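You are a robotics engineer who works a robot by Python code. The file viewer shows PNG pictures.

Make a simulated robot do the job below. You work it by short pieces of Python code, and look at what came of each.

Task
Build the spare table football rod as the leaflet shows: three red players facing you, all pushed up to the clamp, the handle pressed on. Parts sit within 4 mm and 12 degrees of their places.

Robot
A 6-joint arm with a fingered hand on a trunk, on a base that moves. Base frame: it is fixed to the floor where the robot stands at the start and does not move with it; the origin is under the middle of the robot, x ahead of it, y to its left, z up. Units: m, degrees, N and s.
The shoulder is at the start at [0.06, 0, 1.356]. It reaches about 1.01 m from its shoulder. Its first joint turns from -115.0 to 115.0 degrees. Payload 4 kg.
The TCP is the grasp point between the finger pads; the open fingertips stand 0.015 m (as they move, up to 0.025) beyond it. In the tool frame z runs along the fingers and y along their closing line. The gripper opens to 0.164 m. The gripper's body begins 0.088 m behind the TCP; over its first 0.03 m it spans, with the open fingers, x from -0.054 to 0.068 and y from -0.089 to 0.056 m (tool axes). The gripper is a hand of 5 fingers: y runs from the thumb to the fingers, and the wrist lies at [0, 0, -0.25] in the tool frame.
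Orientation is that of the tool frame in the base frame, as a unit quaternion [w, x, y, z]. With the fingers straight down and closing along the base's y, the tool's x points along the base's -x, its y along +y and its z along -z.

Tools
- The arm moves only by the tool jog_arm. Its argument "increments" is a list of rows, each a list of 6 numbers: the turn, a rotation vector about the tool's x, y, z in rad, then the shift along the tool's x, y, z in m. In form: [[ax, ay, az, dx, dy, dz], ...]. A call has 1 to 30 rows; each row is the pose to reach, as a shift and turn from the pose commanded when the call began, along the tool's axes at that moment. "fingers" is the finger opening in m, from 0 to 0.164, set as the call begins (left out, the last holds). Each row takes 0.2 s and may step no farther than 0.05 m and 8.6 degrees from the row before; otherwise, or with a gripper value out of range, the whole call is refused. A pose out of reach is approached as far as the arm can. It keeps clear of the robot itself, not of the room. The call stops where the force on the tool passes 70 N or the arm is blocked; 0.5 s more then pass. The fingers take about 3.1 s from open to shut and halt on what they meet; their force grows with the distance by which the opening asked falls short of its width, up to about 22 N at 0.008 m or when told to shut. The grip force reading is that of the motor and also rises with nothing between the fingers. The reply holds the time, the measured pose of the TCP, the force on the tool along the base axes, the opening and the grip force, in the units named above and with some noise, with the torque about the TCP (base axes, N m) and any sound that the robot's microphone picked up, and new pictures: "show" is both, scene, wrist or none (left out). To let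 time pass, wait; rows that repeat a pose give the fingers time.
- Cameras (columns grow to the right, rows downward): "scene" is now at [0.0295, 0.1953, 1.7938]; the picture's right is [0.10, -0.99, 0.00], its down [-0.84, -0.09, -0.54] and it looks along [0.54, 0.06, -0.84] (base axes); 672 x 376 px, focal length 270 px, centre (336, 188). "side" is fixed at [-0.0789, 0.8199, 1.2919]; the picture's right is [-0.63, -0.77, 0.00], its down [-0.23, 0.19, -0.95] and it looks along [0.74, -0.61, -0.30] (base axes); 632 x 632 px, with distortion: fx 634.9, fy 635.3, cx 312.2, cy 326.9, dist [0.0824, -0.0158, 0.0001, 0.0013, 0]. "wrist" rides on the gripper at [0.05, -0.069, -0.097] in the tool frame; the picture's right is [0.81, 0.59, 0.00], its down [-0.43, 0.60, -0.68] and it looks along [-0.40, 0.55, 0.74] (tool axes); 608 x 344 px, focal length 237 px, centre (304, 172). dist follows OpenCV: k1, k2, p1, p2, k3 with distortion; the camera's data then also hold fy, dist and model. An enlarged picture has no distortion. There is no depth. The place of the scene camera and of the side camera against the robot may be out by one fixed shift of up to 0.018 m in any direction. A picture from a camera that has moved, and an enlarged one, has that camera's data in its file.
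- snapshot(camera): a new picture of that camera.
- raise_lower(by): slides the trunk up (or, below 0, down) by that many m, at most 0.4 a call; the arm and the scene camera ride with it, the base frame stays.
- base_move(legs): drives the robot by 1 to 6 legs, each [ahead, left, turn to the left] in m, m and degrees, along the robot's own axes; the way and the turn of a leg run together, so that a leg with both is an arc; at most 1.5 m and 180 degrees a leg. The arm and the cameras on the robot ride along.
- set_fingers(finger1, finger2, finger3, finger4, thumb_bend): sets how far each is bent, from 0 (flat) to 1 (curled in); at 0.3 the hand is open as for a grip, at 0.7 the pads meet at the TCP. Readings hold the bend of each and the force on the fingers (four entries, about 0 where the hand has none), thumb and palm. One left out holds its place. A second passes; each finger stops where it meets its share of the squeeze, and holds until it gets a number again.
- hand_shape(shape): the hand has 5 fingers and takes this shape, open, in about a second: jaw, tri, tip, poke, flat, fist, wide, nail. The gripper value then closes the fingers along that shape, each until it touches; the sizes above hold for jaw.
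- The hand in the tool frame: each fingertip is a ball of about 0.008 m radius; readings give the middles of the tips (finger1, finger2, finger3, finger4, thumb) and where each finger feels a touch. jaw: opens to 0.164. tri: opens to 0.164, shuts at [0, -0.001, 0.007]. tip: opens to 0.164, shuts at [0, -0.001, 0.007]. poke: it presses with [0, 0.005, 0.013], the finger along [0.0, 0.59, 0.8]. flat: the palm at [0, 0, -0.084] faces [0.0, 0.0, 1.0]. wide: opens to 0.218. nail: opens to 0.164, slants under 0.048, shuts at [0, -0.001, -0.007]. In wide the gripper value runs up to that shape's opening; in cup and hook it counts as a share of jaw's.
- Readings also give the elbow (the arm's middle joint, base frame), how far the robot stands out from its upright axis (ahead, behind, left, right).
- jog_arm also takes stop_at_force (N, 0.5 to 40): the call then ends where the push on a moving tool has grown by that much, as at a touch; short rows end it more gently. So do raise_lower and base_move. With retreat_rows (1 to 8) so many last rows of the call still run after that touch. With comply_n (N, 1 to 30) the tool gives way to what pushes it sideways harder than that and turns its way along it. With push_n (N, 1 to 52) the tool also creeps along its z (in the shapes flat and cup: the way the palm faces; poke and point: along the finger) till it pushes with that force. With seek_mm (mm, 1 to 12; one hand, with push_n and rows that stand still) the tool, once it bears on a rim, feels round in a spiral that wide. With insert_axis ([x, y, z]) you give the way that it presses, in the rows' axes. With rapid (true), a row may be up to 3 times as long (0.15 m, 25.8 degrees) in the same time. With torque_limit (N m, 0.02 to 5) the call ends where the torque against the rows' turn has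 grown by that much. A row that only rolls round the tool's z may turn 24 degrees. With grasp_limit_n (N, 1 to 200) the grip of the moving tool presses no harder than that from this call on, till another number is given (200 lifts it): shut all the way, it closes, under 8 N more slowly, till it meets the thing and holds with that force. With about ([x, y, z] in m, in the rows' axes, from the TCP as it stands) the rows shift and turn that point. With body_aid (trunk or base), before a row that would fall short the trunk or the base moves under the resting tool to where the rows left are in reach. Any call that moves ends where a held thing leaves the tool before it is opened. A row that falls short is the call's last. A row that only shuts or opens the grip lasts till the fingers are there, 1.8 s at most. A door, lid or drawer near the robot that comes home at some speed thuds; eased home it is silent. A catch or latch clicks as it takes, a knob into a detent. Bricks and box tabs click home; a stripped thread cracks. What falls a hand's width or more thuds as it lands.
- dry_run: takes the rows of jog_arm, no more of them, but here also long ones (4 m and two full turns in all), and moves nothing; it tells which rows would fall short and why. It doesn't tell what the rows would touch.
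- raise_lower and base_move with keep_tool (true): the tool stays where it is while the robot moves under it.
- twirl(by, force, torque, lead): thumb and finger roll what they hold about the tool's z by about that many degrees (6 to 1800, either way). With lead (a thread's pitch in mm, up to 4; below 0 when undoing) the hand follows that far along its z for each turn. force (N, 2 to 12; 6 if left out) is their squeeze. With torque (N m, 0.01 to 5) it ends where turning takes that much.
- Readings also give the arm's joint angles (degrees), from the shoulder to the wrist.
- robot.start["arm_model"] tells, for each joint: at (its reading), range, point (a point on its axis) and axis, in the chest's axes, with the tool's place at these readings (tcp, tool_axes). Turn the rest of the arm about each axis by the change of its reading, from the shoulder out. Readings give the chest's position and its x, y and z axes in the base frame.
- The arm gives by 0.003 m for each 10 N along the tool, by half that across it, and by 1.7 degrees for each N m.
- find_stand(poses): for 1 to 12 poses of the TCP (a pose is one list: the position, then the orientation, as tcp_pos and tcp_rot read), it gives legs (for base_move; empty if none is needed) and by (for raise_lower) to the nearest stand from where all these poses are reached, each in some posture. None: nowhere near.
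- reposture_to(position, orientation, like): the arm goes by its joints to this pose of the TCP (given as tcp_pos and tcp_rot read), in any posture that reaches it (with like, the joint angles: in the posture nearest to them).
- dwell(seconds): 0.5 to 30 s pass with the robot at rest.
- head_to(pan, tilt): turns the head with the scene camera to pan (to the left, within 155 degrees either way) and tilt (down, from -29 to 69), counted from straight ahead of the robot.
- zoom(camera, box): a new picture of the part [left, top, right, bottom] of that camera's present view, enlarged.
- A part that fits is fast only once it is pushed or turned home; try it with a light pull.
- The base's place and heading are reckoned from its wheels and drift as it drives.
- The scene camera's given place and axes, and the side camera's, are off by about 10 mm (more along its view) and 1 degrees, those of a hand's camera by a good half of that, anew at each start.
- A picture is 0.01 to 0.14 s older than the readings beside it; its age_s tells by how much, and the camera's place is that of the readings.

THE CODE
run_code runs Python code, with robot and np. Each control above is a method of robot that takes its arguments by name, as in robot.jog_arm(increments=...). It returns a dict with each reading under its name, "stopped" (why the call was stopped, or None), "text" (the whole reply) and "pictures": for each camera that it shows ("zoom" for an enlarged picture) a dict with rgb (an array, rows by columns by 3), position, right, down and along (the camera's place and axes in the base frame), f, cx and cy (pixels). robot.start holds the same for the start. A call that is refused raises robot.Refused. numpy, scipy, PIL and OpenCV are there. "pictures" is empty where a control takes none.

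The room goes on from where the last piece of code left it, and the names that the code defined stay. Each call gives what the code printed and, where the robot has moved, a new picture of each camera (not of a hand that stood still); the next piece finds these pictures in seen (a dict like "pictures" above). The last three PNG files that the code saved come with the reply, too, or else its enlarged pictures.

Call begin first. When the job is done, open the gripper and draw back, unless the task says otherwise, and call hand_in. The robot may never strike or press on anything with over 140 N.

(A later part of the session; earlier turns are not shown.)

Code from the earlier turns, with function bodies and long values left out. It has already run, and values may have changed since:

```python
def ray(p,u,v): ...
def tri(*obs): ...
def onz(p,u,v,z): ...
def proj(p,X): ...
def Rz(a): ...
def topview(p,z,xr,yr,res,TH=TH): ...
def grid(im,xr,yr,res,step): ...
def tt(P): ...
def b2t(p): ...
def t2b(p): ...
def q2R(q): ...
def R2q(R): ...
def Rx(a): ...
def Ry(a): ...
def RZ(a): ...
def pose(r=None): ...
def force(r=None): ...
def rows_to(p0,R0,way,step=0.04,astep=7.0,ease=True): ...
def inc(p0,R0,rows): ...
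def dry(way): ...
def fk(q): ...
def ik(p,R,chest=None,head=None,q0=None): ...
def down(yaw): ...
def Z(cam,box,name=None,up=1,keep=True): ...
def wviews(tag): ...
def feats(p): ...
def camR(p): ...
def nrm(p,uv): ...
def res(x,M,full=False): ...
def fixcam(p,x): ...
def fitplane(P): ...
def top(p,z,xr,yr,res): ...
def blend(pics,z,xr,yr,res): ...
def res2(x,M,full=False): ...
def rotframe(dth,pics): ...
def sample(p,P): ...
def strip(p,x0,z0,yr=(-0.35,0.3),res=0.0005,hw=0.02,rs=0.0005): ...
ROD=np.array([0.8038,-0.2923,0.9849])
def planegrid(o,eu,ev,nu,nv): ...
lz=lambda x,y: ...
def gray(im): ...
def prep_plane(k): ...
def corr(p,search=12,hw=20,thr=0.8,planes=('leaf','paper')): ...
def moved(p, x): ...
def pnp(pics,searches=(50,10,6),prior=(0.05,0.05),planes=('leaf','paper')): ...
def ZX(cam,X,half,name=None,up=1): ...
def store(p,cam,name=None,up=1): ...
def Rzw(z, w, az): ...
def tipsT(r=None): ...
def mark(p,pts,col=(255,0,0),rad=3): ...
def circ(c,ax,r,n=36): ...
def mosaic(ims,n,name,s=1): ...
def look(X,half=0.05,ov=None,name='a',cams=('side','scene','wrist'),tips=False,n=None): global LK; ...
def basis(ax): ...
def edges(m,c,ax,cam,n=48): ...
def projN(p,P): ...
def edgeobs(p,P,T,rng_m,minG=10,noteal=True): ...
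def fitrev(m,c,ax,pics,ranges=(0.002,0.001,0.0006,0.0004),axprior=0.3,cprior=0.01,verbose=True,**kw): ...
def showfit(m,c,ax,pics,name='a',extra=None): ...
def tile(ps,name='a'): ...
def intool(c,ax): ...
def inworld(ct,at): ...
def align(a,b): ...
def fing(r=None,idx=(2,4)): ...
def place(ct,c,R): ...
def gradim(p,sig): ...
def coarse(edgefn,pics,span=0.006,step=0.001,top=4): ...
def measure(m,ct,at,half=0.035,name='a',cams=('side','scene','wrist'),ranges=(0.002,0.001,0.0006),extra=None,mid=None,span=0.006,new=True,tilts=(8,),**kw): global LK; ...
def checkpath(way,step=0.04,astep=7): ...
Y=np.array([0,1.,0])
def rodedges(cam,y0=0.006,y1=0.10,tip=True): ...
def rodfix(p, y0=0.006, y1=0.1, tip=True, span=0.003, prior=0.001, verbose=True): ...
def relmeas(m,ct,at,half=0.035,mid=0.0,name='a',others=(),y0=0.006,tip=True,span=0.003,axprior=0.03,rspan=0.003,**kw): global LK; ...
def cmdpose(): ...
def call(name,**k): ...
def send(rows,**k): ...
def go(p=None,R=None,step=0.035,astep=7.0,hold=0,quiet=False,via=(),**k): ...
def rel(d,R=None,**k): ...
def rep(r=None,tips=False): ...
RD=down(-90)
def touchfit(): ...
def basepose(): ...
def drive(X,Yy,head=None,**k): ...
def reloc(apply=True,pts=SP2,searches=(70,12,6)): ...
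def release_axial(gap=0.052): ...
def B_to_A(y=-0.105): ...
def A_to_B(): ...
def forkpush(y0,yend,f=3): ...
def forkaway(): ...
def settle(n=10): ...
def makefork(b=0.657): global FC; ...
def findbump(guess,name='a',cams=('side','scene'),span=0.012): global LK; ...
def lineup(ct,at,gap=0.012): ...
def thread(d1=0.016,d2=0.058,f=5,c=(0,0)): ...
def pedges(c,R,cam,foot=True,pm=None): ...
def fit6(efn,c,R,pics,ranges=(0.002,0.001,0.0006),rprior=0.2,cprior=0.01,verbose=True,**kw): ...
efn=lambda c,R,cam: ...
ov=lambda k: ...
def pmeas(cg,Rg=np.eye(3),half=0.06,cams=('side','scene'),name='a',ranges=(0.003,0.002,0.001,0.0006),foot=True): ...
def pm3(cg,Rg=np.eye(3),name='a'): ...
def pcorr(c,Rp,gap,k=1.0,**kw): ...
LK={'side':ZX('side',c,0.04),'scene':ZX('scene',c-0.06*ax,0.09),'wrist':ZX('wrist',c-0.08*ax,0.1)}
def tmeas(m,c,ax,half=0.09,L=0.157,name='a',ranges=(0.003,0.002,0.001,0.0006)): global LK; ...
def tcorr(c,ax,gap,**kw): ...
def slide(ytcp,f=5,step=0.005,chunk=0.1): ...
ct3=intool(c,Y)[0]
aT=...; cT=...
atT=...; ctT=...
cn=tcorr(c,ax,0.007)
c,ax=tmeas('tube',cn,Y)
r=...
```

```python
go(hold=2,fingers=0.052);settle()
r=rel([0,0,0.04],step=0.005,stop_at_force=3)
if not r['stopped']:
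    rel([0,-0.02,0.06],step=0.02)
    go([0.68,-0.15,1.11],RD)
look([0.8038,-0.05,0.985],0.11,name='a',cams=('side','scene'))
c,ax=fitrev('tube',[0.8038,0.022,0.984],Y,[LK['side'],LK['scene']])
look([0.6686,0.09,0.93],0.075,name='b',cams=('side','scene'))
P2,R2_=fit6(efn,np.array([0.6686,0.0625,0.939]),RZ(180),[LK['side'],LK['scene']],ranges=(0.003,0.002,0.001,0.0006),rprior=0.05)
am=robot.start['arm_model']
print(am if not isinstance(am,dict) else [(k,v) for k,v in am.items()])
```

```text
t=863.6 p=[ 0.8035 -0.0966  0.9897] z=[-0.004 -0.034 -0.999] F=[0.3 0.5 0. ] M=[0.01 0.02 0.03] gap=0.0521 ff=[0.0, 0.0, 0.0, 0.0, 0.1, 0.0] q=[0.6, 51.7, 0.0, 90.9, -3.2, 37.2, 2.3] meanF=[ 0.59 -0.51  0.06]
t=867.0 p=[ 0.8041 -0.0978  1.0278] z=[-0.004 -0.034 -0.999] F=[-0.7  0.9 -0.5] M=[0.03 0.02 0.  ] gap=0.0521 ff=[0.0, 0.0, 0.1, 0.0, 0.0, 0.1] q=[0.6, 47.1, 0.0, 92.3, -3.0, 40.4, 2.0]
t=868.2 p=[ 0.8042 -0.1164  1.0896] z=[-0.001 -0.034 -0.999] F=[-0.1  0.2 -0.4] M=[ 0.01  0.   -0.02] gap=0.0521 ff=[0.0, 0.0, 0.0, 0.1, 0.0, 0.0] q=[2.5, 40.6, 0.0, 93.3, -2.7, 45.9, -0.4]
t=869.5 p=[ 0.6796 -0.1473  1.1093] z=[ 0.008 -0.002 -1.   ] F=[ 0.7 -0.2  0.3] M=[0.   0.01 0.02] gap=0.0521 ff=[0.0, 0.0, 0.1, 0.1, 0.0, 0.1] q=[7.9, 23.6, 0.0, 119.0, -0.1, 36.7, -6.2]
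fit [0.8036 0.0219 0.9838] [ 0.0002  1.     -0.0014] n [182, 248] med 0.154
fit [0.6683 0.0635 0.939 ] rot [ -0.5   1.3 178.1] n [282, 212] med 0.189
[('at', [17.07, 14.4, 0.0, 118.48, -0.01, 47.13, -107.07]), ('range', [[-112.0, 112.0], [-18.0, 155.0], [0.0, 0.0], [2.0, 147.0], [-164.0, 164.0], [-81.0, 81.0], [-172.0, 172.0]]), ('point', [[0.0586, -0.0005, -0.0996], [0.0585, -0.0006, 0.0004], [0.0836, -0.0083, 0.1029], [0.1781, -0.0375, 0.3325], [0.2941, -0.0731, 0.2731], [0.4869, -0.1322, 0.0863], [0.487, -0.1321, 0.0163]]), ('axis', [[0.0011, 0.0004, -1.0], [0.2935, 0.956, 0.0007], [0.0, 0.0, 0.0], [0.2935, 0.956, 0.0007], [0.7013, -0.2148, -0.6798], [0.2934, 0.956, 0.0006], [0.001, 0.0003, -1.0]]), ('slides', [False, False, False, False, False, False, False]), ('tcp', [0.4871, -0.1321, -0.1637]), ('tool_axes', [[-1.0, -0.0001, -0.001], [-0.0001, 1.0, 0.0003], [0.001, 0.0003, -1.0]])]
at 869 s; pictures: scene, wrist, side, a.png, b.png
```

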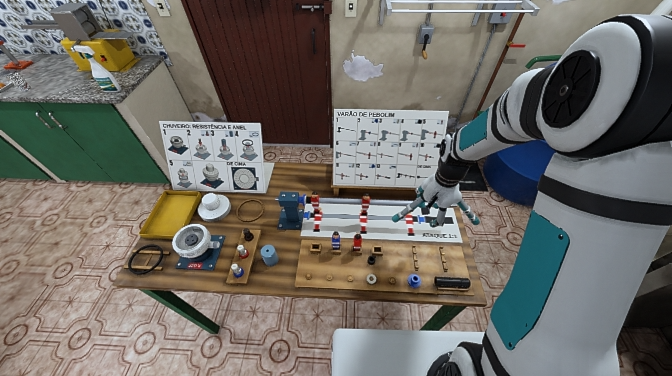

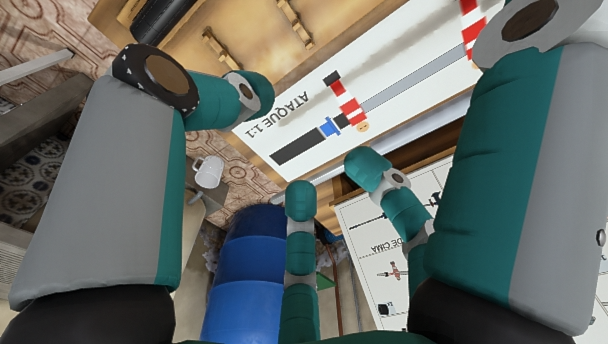

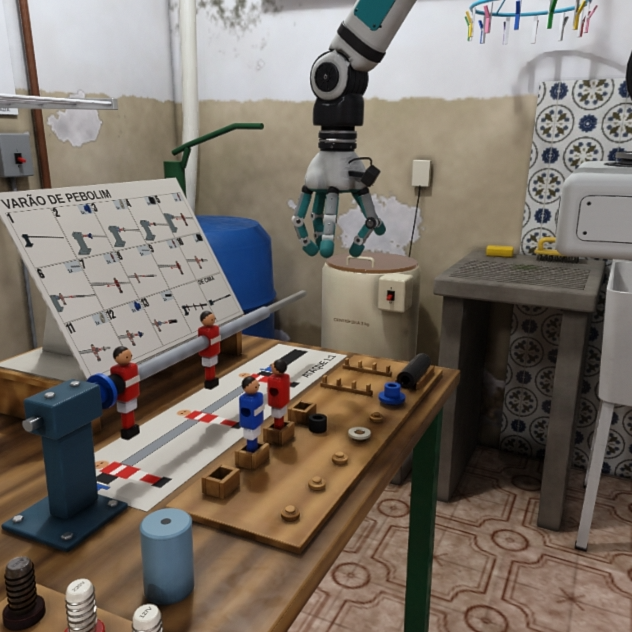

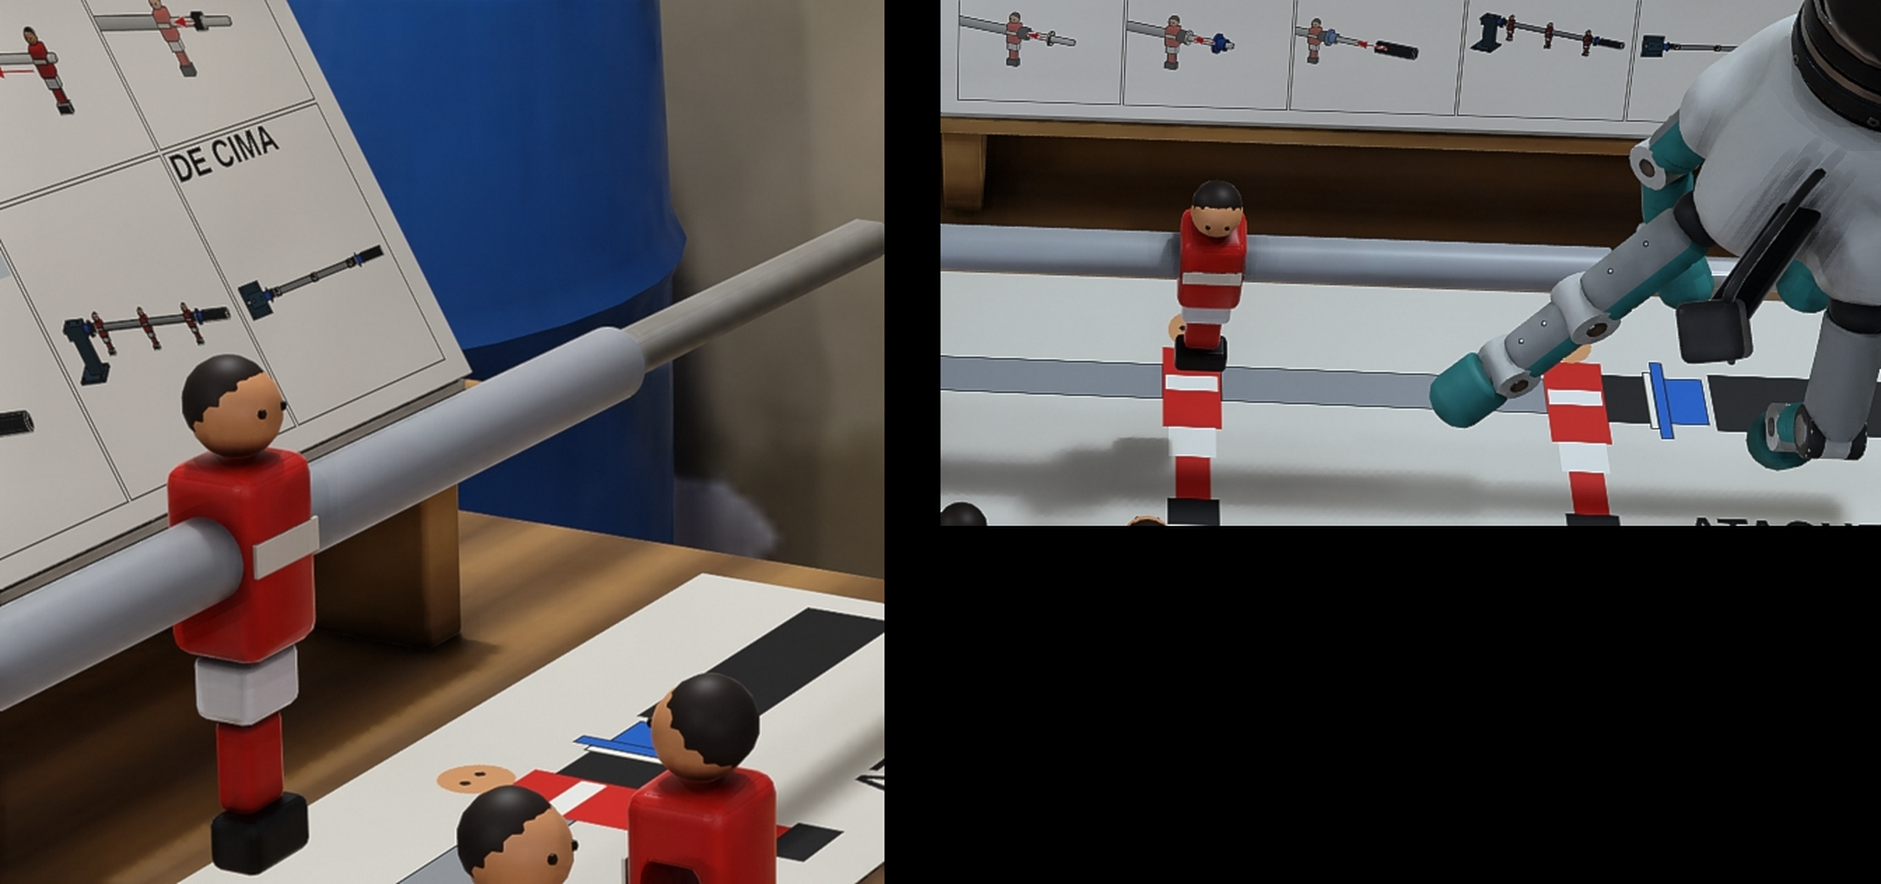

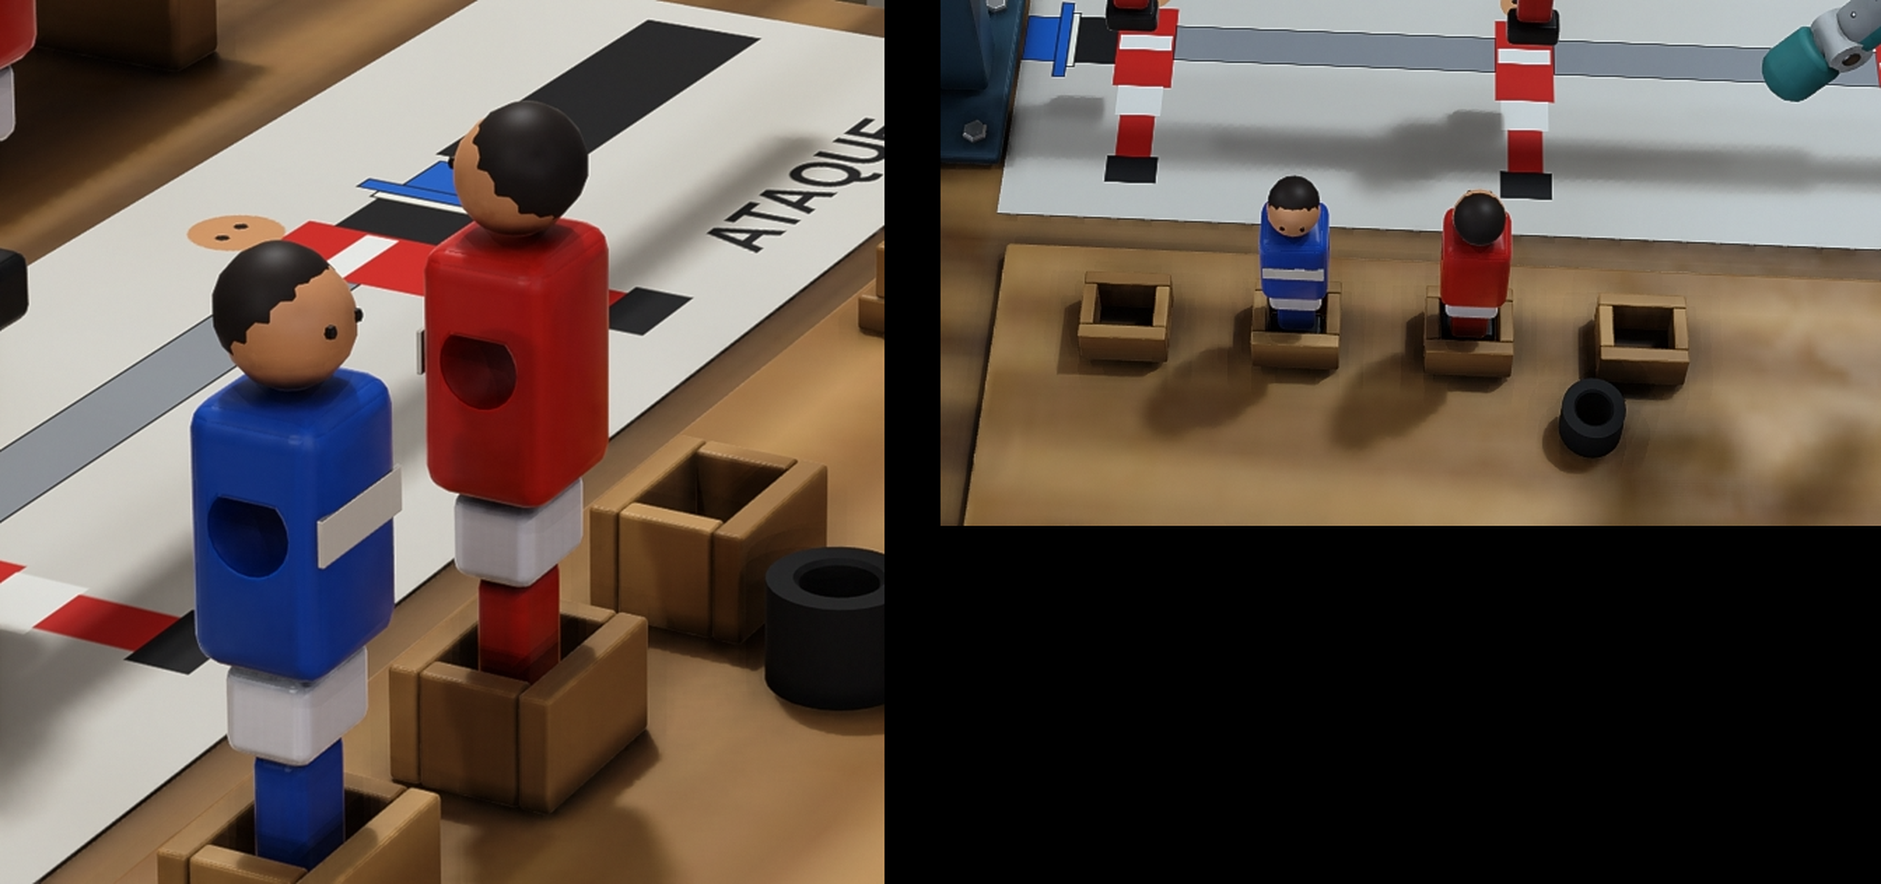

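```python
RU=down(90)
pg=np.array([0.6675,0.0630,0.9490])
go(pg+[0,0,0.15],RD)
way=[(pg+[0,0,0.15],down(a)) for a in(-30,30,90)]
checkpath(way+[(pg,RU)])
go(way[-1][0],RU,via=way[:-1],astep=8)
go(pg+[0,0,0.06],RU,step=0.015)
r=go(pg,RU,step=0.004,stop_at_force=3)
rep(tips=True)
look([0.6686,0.09,0.95],0.09,tips=True)
```

```text
t=871.5 p=[0.6665 0.0625 1.0993] z=[ 0.002 -0.006 -1.   ] F=[-1.  -0.2  0.3] M=[-0.03  0.01  0.01] gap=0.0521 ff=[0.0, 0.0, 0.1, 0.0, 0.1, 0.1] q=[-18.6, 26.6, 0.0, 116.2, -0.4, 36.8, 20.6]
min [ -18.5   27.1    0.   110.9   -0.6   21.2 -159.9] max [-18.4  47.7   0.  115.9  -0.1  36.8  14.1] maxstep [0.1 5.4 0.  2.  0.1 4.4 6.8]
t=876.7 p=[0.668  0.0627 1.0984] z=[-0.003  0.001 -1.   ] F=[ 0.9 -0.2  0.3] M=[ 0.02 -0.02  0.  ] gap=0.0521 ff=[0.0, 0.0, 0.2, 0.1, 0.1, 0.0] q=[-18.2, 26.8, 0.0, 115.9, 0.3, 37.2, -160.4]
t=878.4 p=[0.6684 0.0637 1.0095] z=[ 0.004  0.    -1.   ] F=[-0.2 -0.8 -0.4] M=[-0.01  0.   -0.01] gap=0.0521 ff=[0.1, 0.0, 0.0, 0.0, 0.0, 0.1] q=[-18.4, 38.6, 0.0, 114.3, 0.0, 26.6, -159.9]
t=882.0 p=[0.6655 0.0634 0.949 ] z=[ 0.003 -0.001 -1.   ] F=[0.1 0.  0.6] M=[0.03 0.03 0.02] gap=0.0521 ff=[0.0, 0.0, 0.0, 0.1, 0.0, 0.1] q=[-18.4, 47.1, 0.0, 111.6, -0.1, 20.9, -159.7]
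t=882.0 p=[0.6655 0.0634 0.949 ] z=[ 0.003 -0.001 -1.   ] F=[0.1 0.  0.6] M=[0.03 0.03 0.02] gap=0.0521 ff=[0.0, 0.0, 0.0, 0.1, 0.0, 0.1] q=[-18.4, 47.1, 0.0, 111.6, -0.1, 20.9, -159.7]
  bend=[0.0, 0.57, 0.57, 0.0, 0.57] tips=[[0.1107, -0.0356, -0.0086], [0.0205, 0.027, 0.0072], [-0.0201, 0.0275, 0.0063], [-0.1133, -0.0363, -0.0111], [0.0003, -0.0337, 0.007]] touch=None
at 882 s; pictures: scene, wrist, side, a.png
```

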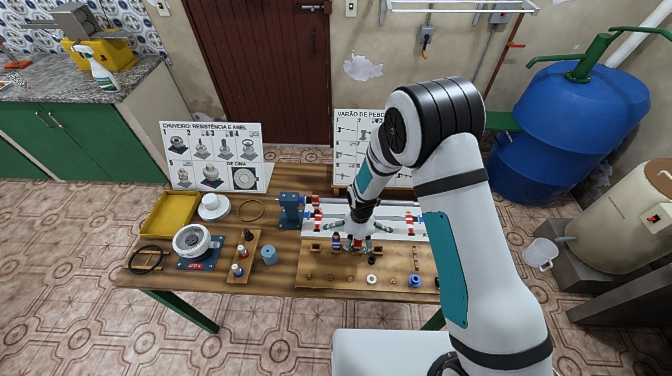

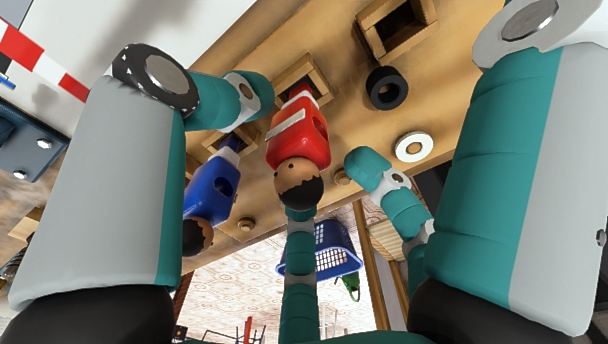

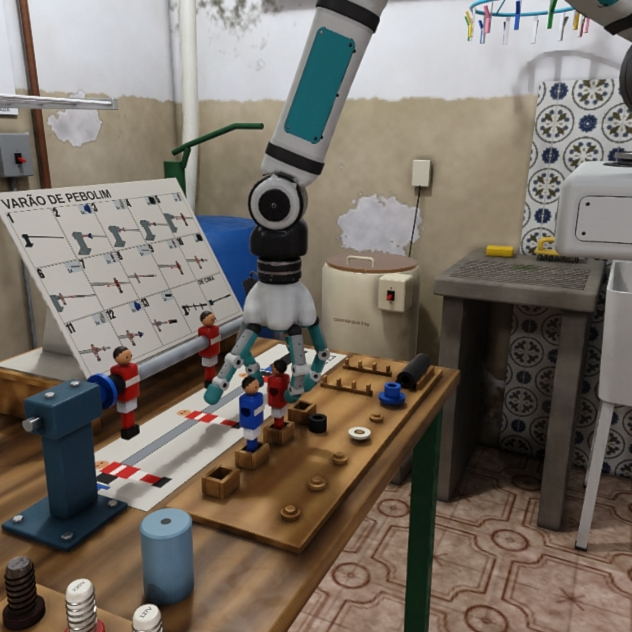

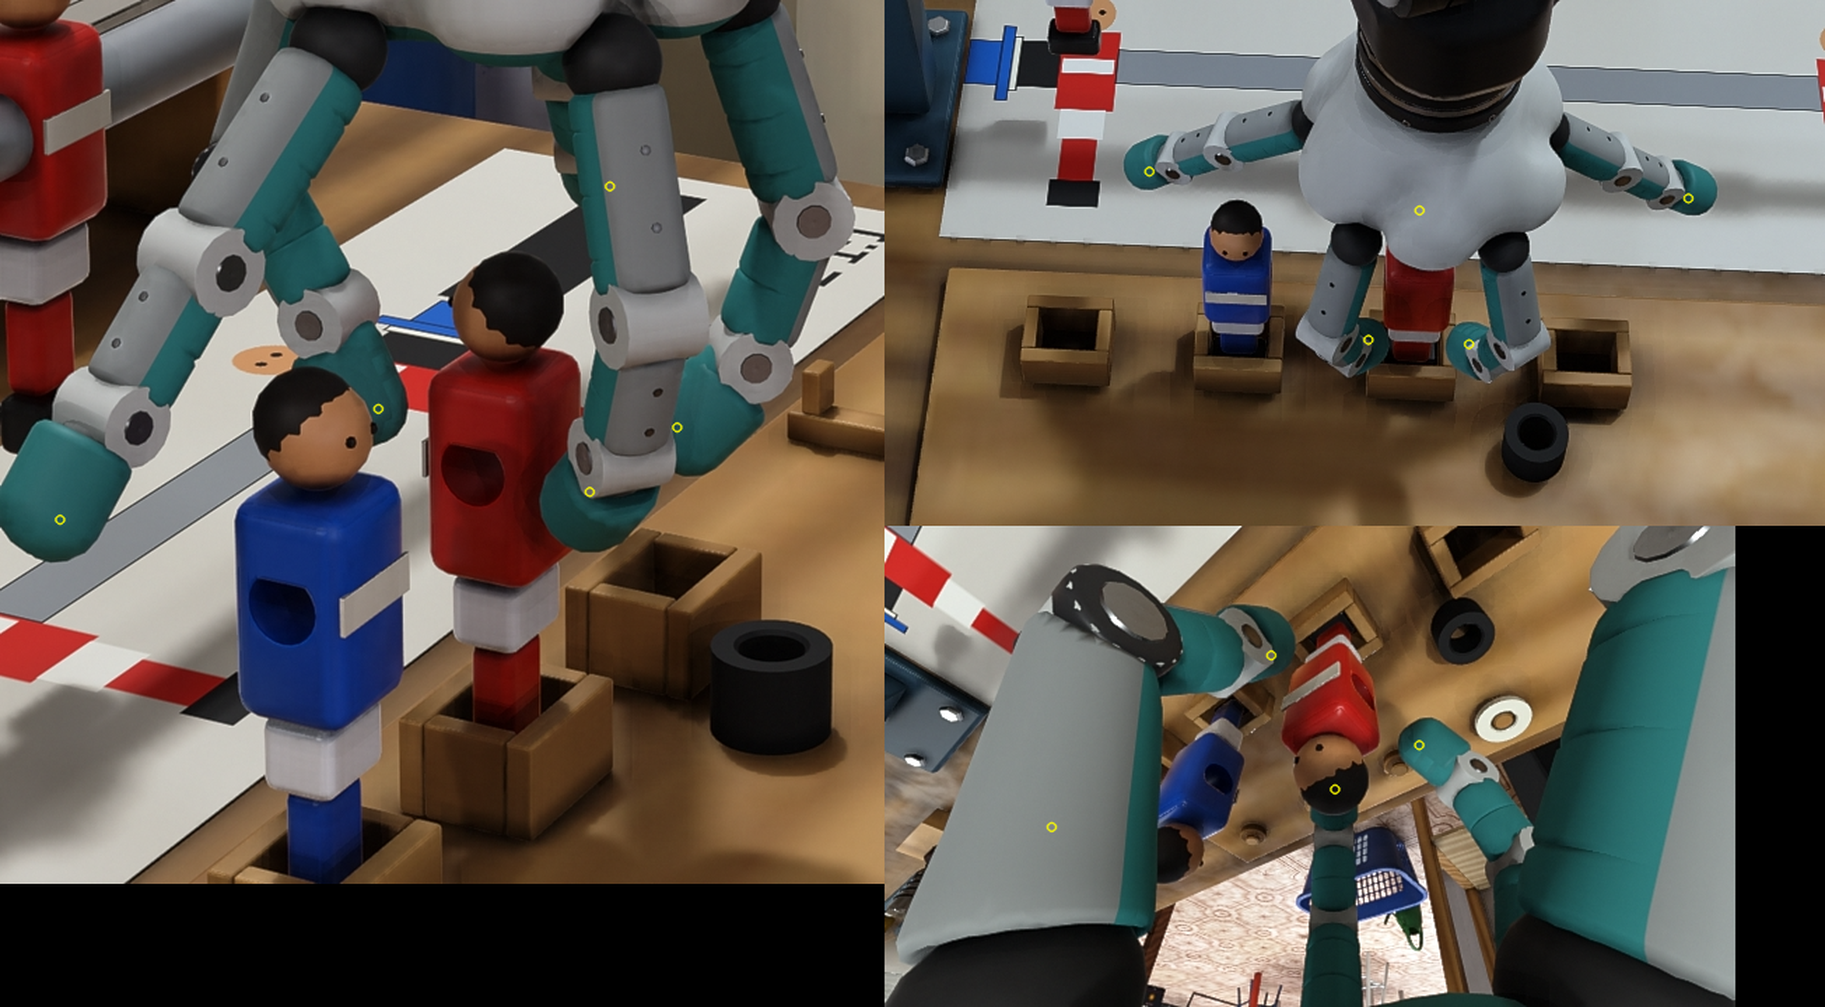

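```python
rel([0.001,0,0],hold=1)
go(hold=2,fingers=0.0,grasp_limit_n=10);settle();rep(tips=True)
r=rel([0,0,0.03],step=0.004,stop_at_force=5)
if not r['stopped']: r=rel([0,0,0.04],step=0.005,stop_at_force=4)
if not r['stopped']:
    r=go(pg+[0,0,0.15],RU,step=0.02)
    way=[(pg+[0,0,0.15],down(a)) for a in(30,-30,-90)]
    go(way[-1][0],RD,via=way[:-1],astep=6)
rep(tips=True)
cg=pose()[0]+RD@ct3
look(cg+[0,0.0,-0.02],0.08,name='a')
c,Rp=fit6(efn,cg,np.eye(3),[LK['side'],LK['wrist'],LK['scene']],ranges=(0.003,0.002,0.001,0.0006),rprior=0.05)
```

```text
t=882.7 p=[0.6678 0.0641 0.9495] z=[ 0.003 -0.001 -1.   ] F=[0.3 0.3 0.1] M=[-0.03  0.01  0.01] gap=0.0521 ff=[0.1, 0.0, 0.0, 0.0, 0.0, 0.1] q=[-18.3, 47.2, 0.0, 111.3, -0.1, 21.1, -159.8]
t=884.8 p=[0.6679 0.0642 0.9496] z=[ 0.003 -0.001 -1.   ] F=[ 0.5 -0.4  0.7] M=[-0.   -0.01 -0.01] gap=0.0231 ff=[0.0, 4.8, 4.0, 0.1, 9.0, 0.0] q=[-18.4, 47.2, 0.0, 111.3, -0.1, 21.1, -159.8] meanF=[-0.1   0.06  0.09]
t=887.8 p=[0.6678 0.0641 0.9497] z=[ 0.003 -0.001 -1.   ] F=[ 0.3 -0.3  0.5] M=[-0.05  0.03  0.01] gap=0.0229 ff=[0.0, 5.0, 4.9, 0.0, 10.2, 0.1] q=[-18.4, 47.2, 0.0, 111.3, -0.2, 21.1, -159.7]
  bend=[0.21, 0.65, 0.65, 0.26, 0.65] tips=[[0.0963, -0.0318, 0.0016], [0.0111, 0.0164, 0.0062], [-0.0109, 0.0165, 0.0064], [-0.0898, -0.0286, 0.0051], [0.0002, -0.0178, 0.0072]] touch=[None, [0.011, 0.0103, 0.0081], [-0.0112, 0.0109, 0.0067], None, [-0.0001, -0.0123, 0.0082]] meanF=[-0.07  0.08  0.92]
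t=889.9 p=[0.6681 0.0633 0.9794] z=[ 0.003 -0.001 -1.   ] F=[-0.  -0.1  0. ] M=[0. 0. 0.] gap=0.023 ff=[0.0, 5.1, 5.3, 0.0, 10.3, 0.1] q=[-18.3, 42.8, 0.0, 112.9, -0.1, 23.8, -159.9]
t=892.1 p=[0.6681 0.0644 1.0189] z=[ 0.003 -0.001 -1.   ] F=[-0.1 -0.  -0.8] M=[-0.01 -0.03  0.  ] gap=0.023 ff=[0.1, 5.3, 5.3, 0.0, 10.5, 0.0] q=[-18.3, 37.2, 0.0, 114.7, -0.1, 27.7, -159.8]
t=893.4 p=[0.6673 0.0637 1.0989] z=[ 0.003 -0.001 -1.   ] F=[-0.  -1.  -1.1] M=[-0.    0.04  0.  ] gap=0.0238 ff=[0.0, 5.3, 5.2, 0.0, 10.4, 0.0] q=[-18.4, 26.8, 0.0, 116.0, -0.1, 36.8, -159.8]
t=900.5 p=[0.6671 0.0629 1.0988] z=[ 0.001  0.003 -1.   ] F=[ 0.2  0.4 -1.1] M=[-0.01  0.03 -0.01] gap=0.0236 ff=[0.0, 5.5, 5.5, 0.0, 10.5, 0.0] q=[-18.2, 26.6, 0.0, 116.2, 0.3, 36.7, 19.7]
t=900.5 p=[0.6671 0.0629 1.0988] z=[ 0.001  0.003 -1.   ] F=[ 0.2  0.4 -1.1] M=[-0.01  0.03 -0.01] gap=0.0236 ff=[0.0, 5.5, 5.5, 0.0, 10.5, 0.0] q=[-18.2, 26.6, 0.0, 116.2, 0.3, 36.7, 19.7]
  bend=[0.21, 0.65, 0.65, 0.27, 0.64] tips=[[0.0958, -0.0308, 0.0029], [0.0117, 0.0151, 0.0067], [-0.0121, 0.016, 0.0062], [-0.0883, -0.0292, 0.0057], [-0.0001, -0.0179, 0.0067]] touch=[None, [0.0119, 0.0099, 0.0081], [-0.0125, 0.0101, 0.0066], None, [0.0, -0.0143, 0.0065]]
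fit [0.666  0.0627 1.0878] rot [-0.4  0.9  2.8] n [187, 214, 169] med 0.259
at 901 s; pictures: scene, wrist, side, a.png
```

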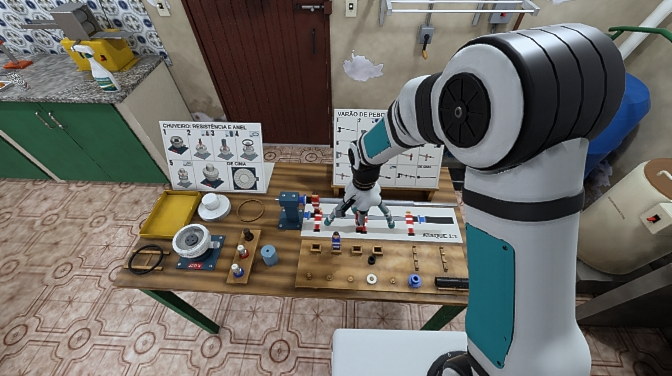

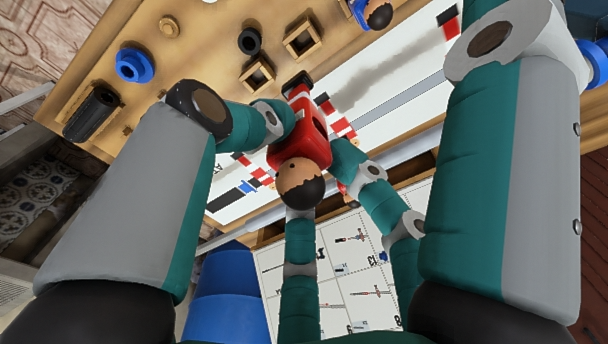

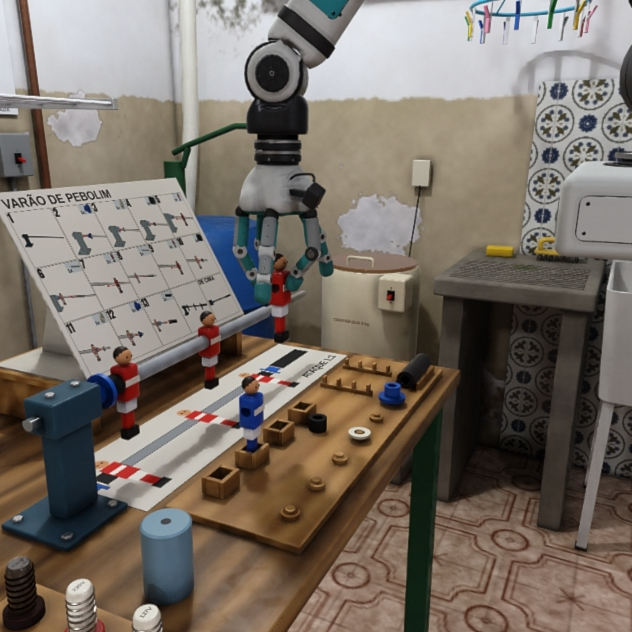

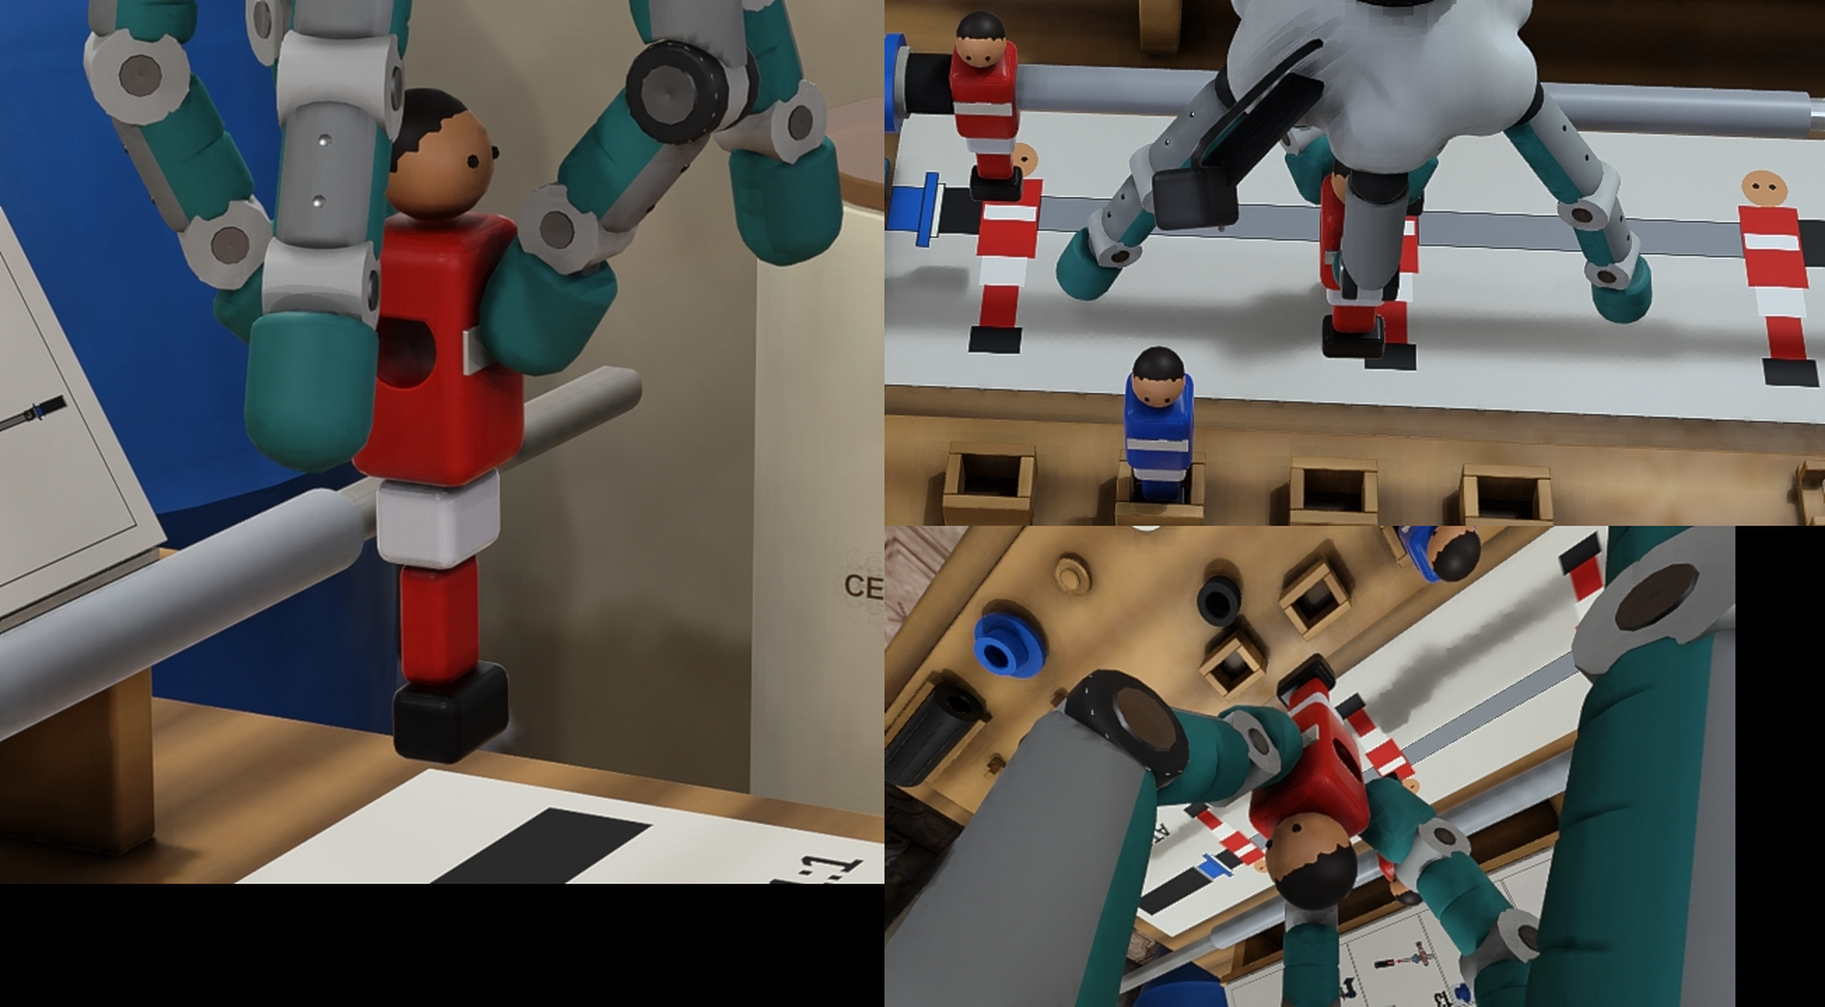

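```python
ct3=intool(c,Y)[0];print(ct3)
tg=place(ct3,ROD-Y*0.034,RD)
go([0.72,tg[1]-0.01,1.04],RD,step=0.03)
go(tg+[-0.02,-0.005,0],RD,step=0.02)
go(tg,RD,step=0.005,stop_at_force=3);call('dwell',seconds=0.8)
c,Rp=pm3(pose()[0]+RD@ct3)
cn=pcorr(c,Rp,0.007,0.7);call('dwell',seconds=0.6)
c,Rp=pm3(cn)
```

```text
[-0.0002 -0.0011  0.011 ]
t=904.4 p=[ 0.7201 -0.3365  1.0403] z=[-0.     0.004 -1.   ] F=[-0.4 -0.6  0.1] M=[ 0.04 -0.02 -0.01] gap=0.0237 ff=[0.0, 5.7, 5.1, 0.0, 10.5, 0.0] q=[27.4, 42.5, 0.0, 99.3, 0.5, 38.0, -26.2]
t=905.7 p=[ 0.7855 -0.3323  0.9951] z=[-0.     0.004 -1.   ] F=[-0.5  0.8 -1.5] M=[ 0.   -0.01 -0.01] gap=0.0237 ff=[0.0, 5.6, 5.2, 0.0, 10.5, 0.0] q=[24.3, 54.2, 0.0, 84.5, 0.4, 41.1, -23.0]
t=907.1 p=[ 0.8062 -0.326   0.9959] z=[-0.     0.004 -1.   ] F=[-0.2 -0.5 -1.2] M=[-0.01 -0.04 -0.01] gap=0.0237 ff=[0.0, 5.7, 5.2, 0.0, 10.4, 0.1] q=[23.1, 56.2, 0.0, 80.4, 0.4, 43.2, -21.8]
rod seen off by mm [ 0.15 -0.   -0.38] n 72 med 0.025
fit [ 0.803  -0.3258  0.9847] rot [-1.   0.8 -1.4] n [202, 244, 218] med 0.296
front hole - rod tip mm [ -0.5 -19.5  -0.4]
t=909.4 p=[ 0.8065 -0.3134  0.9963] z=[ 0.004  0.012 -1.   ] F=[ 0.1 -0.4 -0.5] M=[-0.03  0.    0.  ] gap=0.0236 ff=[0.1, 5.4, 5.1, 0.0, 10.3, 0.1] q=[22.3, 55.7, 0.0, 81.4, 1.2, 42.6, -22.6]
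rod seen off by mm [ 0.37 -0.   -0.56] n 87 med 0.032
fit [ 0.804  -0.3129  0.9851] rot [-1.1  0.2  0.4] n [196, 240, 209] med 0.298
front hole - rod tip mm [ 0.1 -6.6 -0.1]
at 910 s; pictures: scene, wrist, side, a.png
```

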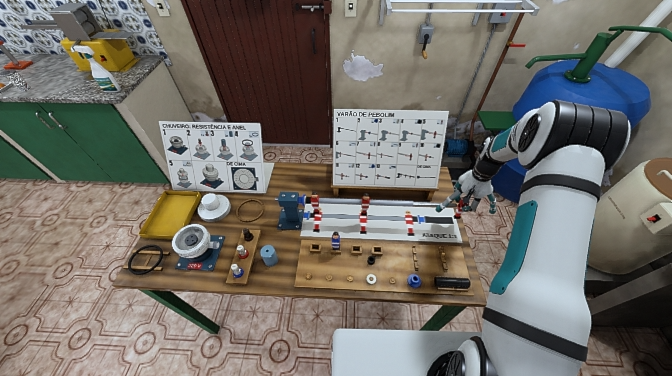

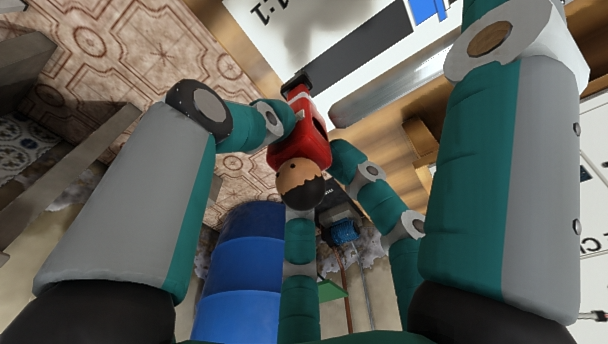

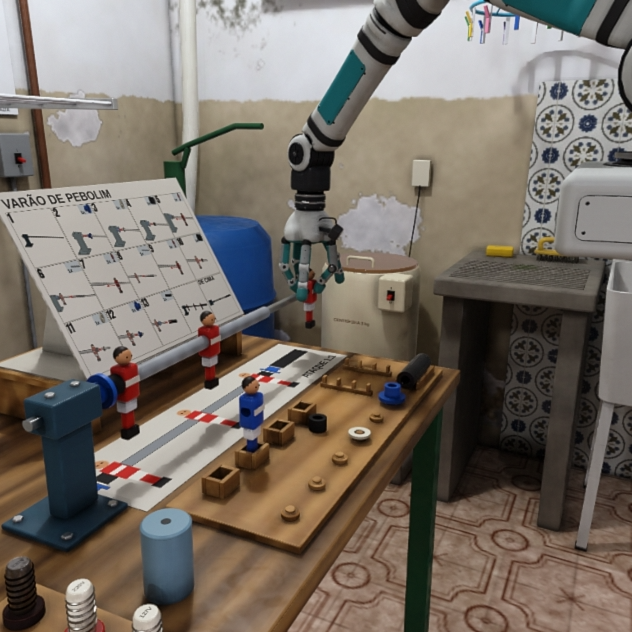

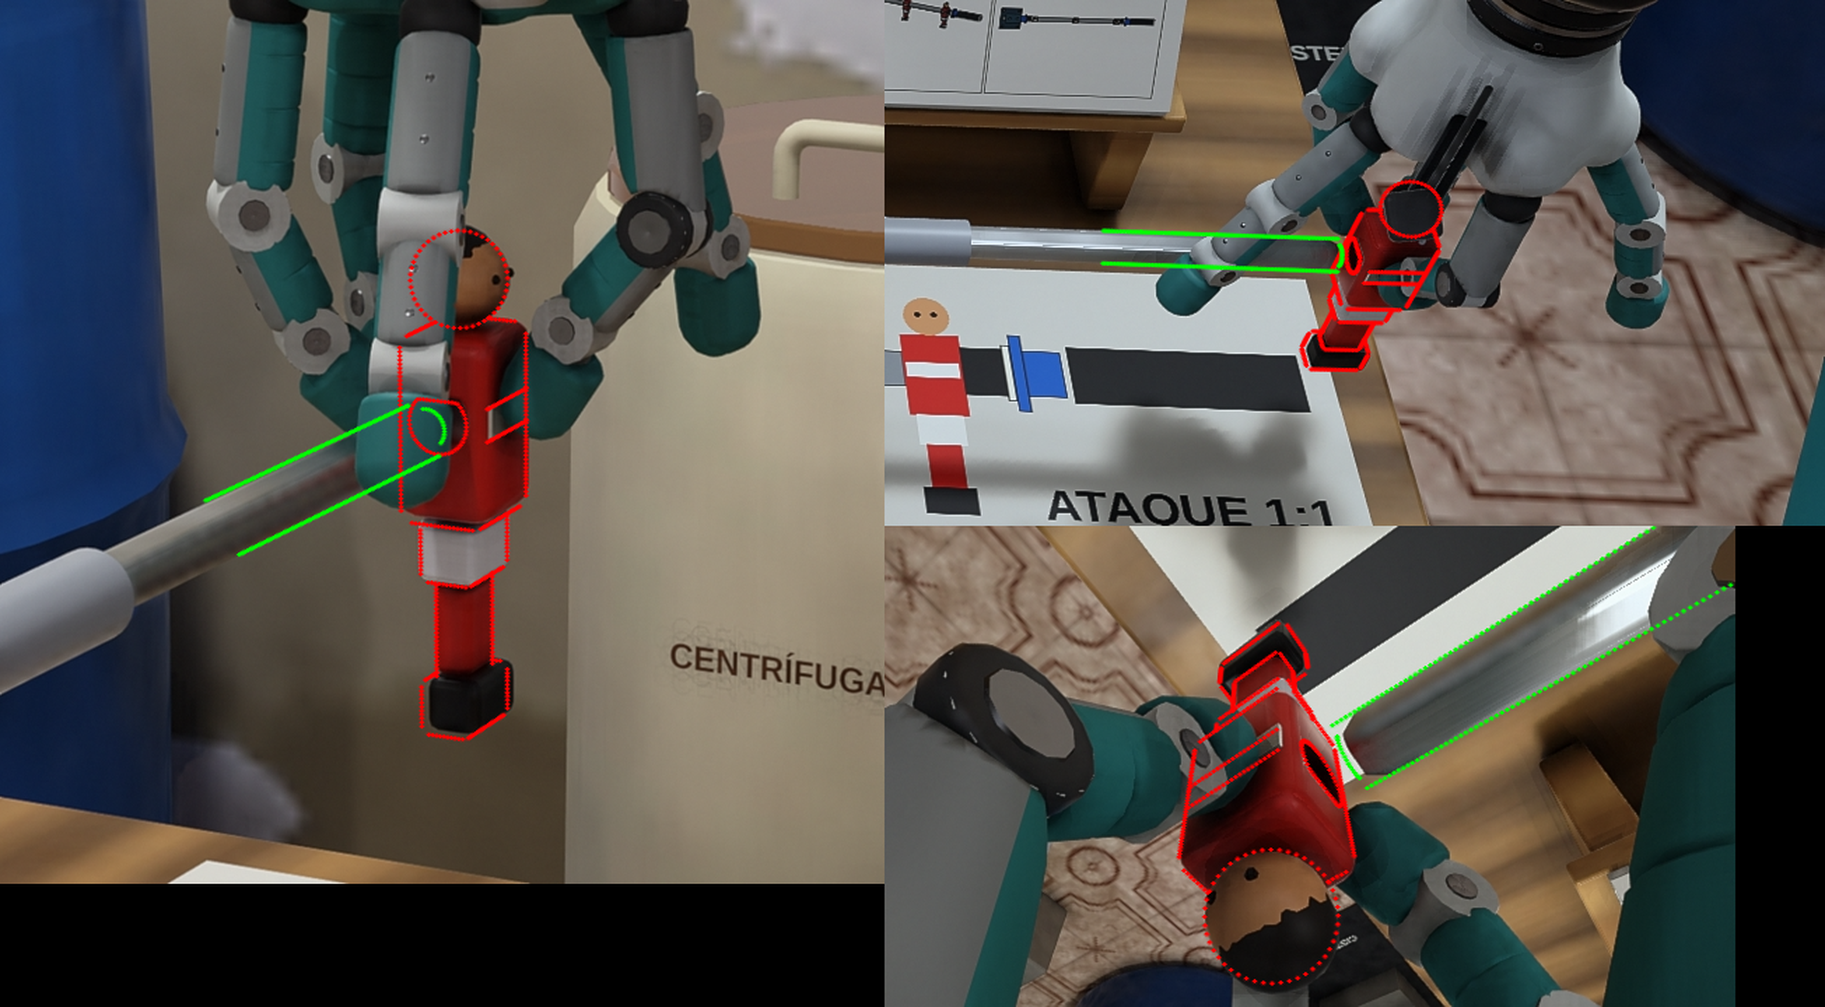

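```python
r=rel([0,0.019,-0.0003],step=0.0015,stop_at_force=4)
if not r['stopped']: r=rel([0,0.03,-0.0003],step=0.003,stop_at_force=4)
if not r['stopped']: r=slide(-0.162,chunk=0.11)
if r is None: r=rel([0,0.02,0],step=0.0015,stop_at_force=4)
rep(tips=True)
look([0.8038,-0.14,0.985],0.07)
```

```text
t=913.0 p=[ 0.8045 -0.294   0.9968] z=[ 0.003  0.009 -1.   ] F=[-0.2 -0.8 -1.1] M=[ 0.02  0.01 -0.01] gap=0.0236 ff=[0.0, 5.9, 5.0, 0.1, 10.4, 0.0] q=[20.6, 54.9, 0.0, 83.1, 1.3, 41.6, -21.0]
t=915.6 p=[ 0.8058 -0.2644  0.9955] z=[ 0.003  0.009 -1.   ] F=[-0.2  0.4 -1.8] M=[0.03 0.03 0.01] gap=0.0239 ff=[0.1, 6.2, 4.5, 0.1, 10.9, 0.0] q=[17.9, 53.8, 0.0, 85.4, 1.2, 40.4, -18.3]
t=921.0 p=[ 0.8057 -0.1629  0.9955] z=[ 0.004  0.012 -1.   ] F=[-1.6  0.8 -0.9] M=[ 0.    0.01 -0.02] gap=0.0239 ff=[0.0, 5.4, 4.5, 0.1, 10.4, 0.0] q=[8.3, 51.4, 0.0, 90.3, 1.3, 37.8, -8.7] meanF=[-0.7   0.06 -1.57]
t=924.1 p=[ 0.8057 -0.148   0.9958] z=[ 0.003  0.009 -1.   ] F=[-0.6 -2.9 -2.1] M=[-0.02  0.04 -0.04] gap=0.0237 ff=[0.0, 5.5, 4.5, 0.0, 10.6, 0.0] q=[6.9, 51.2, 0.0, 90.6, 1.1, 37.6, -7.1]
  STOPPED: stopped in row 13: the force on the tool changed by as much as was asked; the commanded pose now lies on the row's line, as far along as the tool got
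  stopped in row 13: the force on the tool changed by as much as was asked; the commanded pose now lies on the row's line, as far along as the tool got
t=924.1 p=[ 0.8057 -0.148   0.9958] z=[ 0.003  0.009 -1.   ] F=[-0.6 -2.9 -2.1] M=[-0.02  0.04 -0.04] gap=0.0237 ff=[0.0, 5.5, 4.5, 0.0, 10.6, 0.0] q=[6.9, 51.2, 0.0, 90.6, 1.1, 37.6, -7.1]
  STOPPED: stopped in row 13: the force on the tool changed by as much as was asked; the commanded pose now lies on the row's line, as far along as the tool got
  bend=[0.21, 0.65, 0.65, 0.27, 0.64] tips=[[0.0958, -0.0308, 0.0029], [0.0106, 0.0151, 0.0066], [-0.0119, 0.0142, 0.0065], [-0.0883, -0.0292, 0.0057], [-0.0001, -0.0179, 0.0067]] touch=[None, [0.0102, 0.0104, 0.0069], [-0.0118, 0.0097, 0.0058], None, [-0.0005, -0.015, 0.0067]]
  stopped in row 13: the force on the tool changed by as much as was asked; the commanded pose now lies on the row's line, as far along as the tool got
at 924 s; pictures: scene, wrist, side, a.png
```

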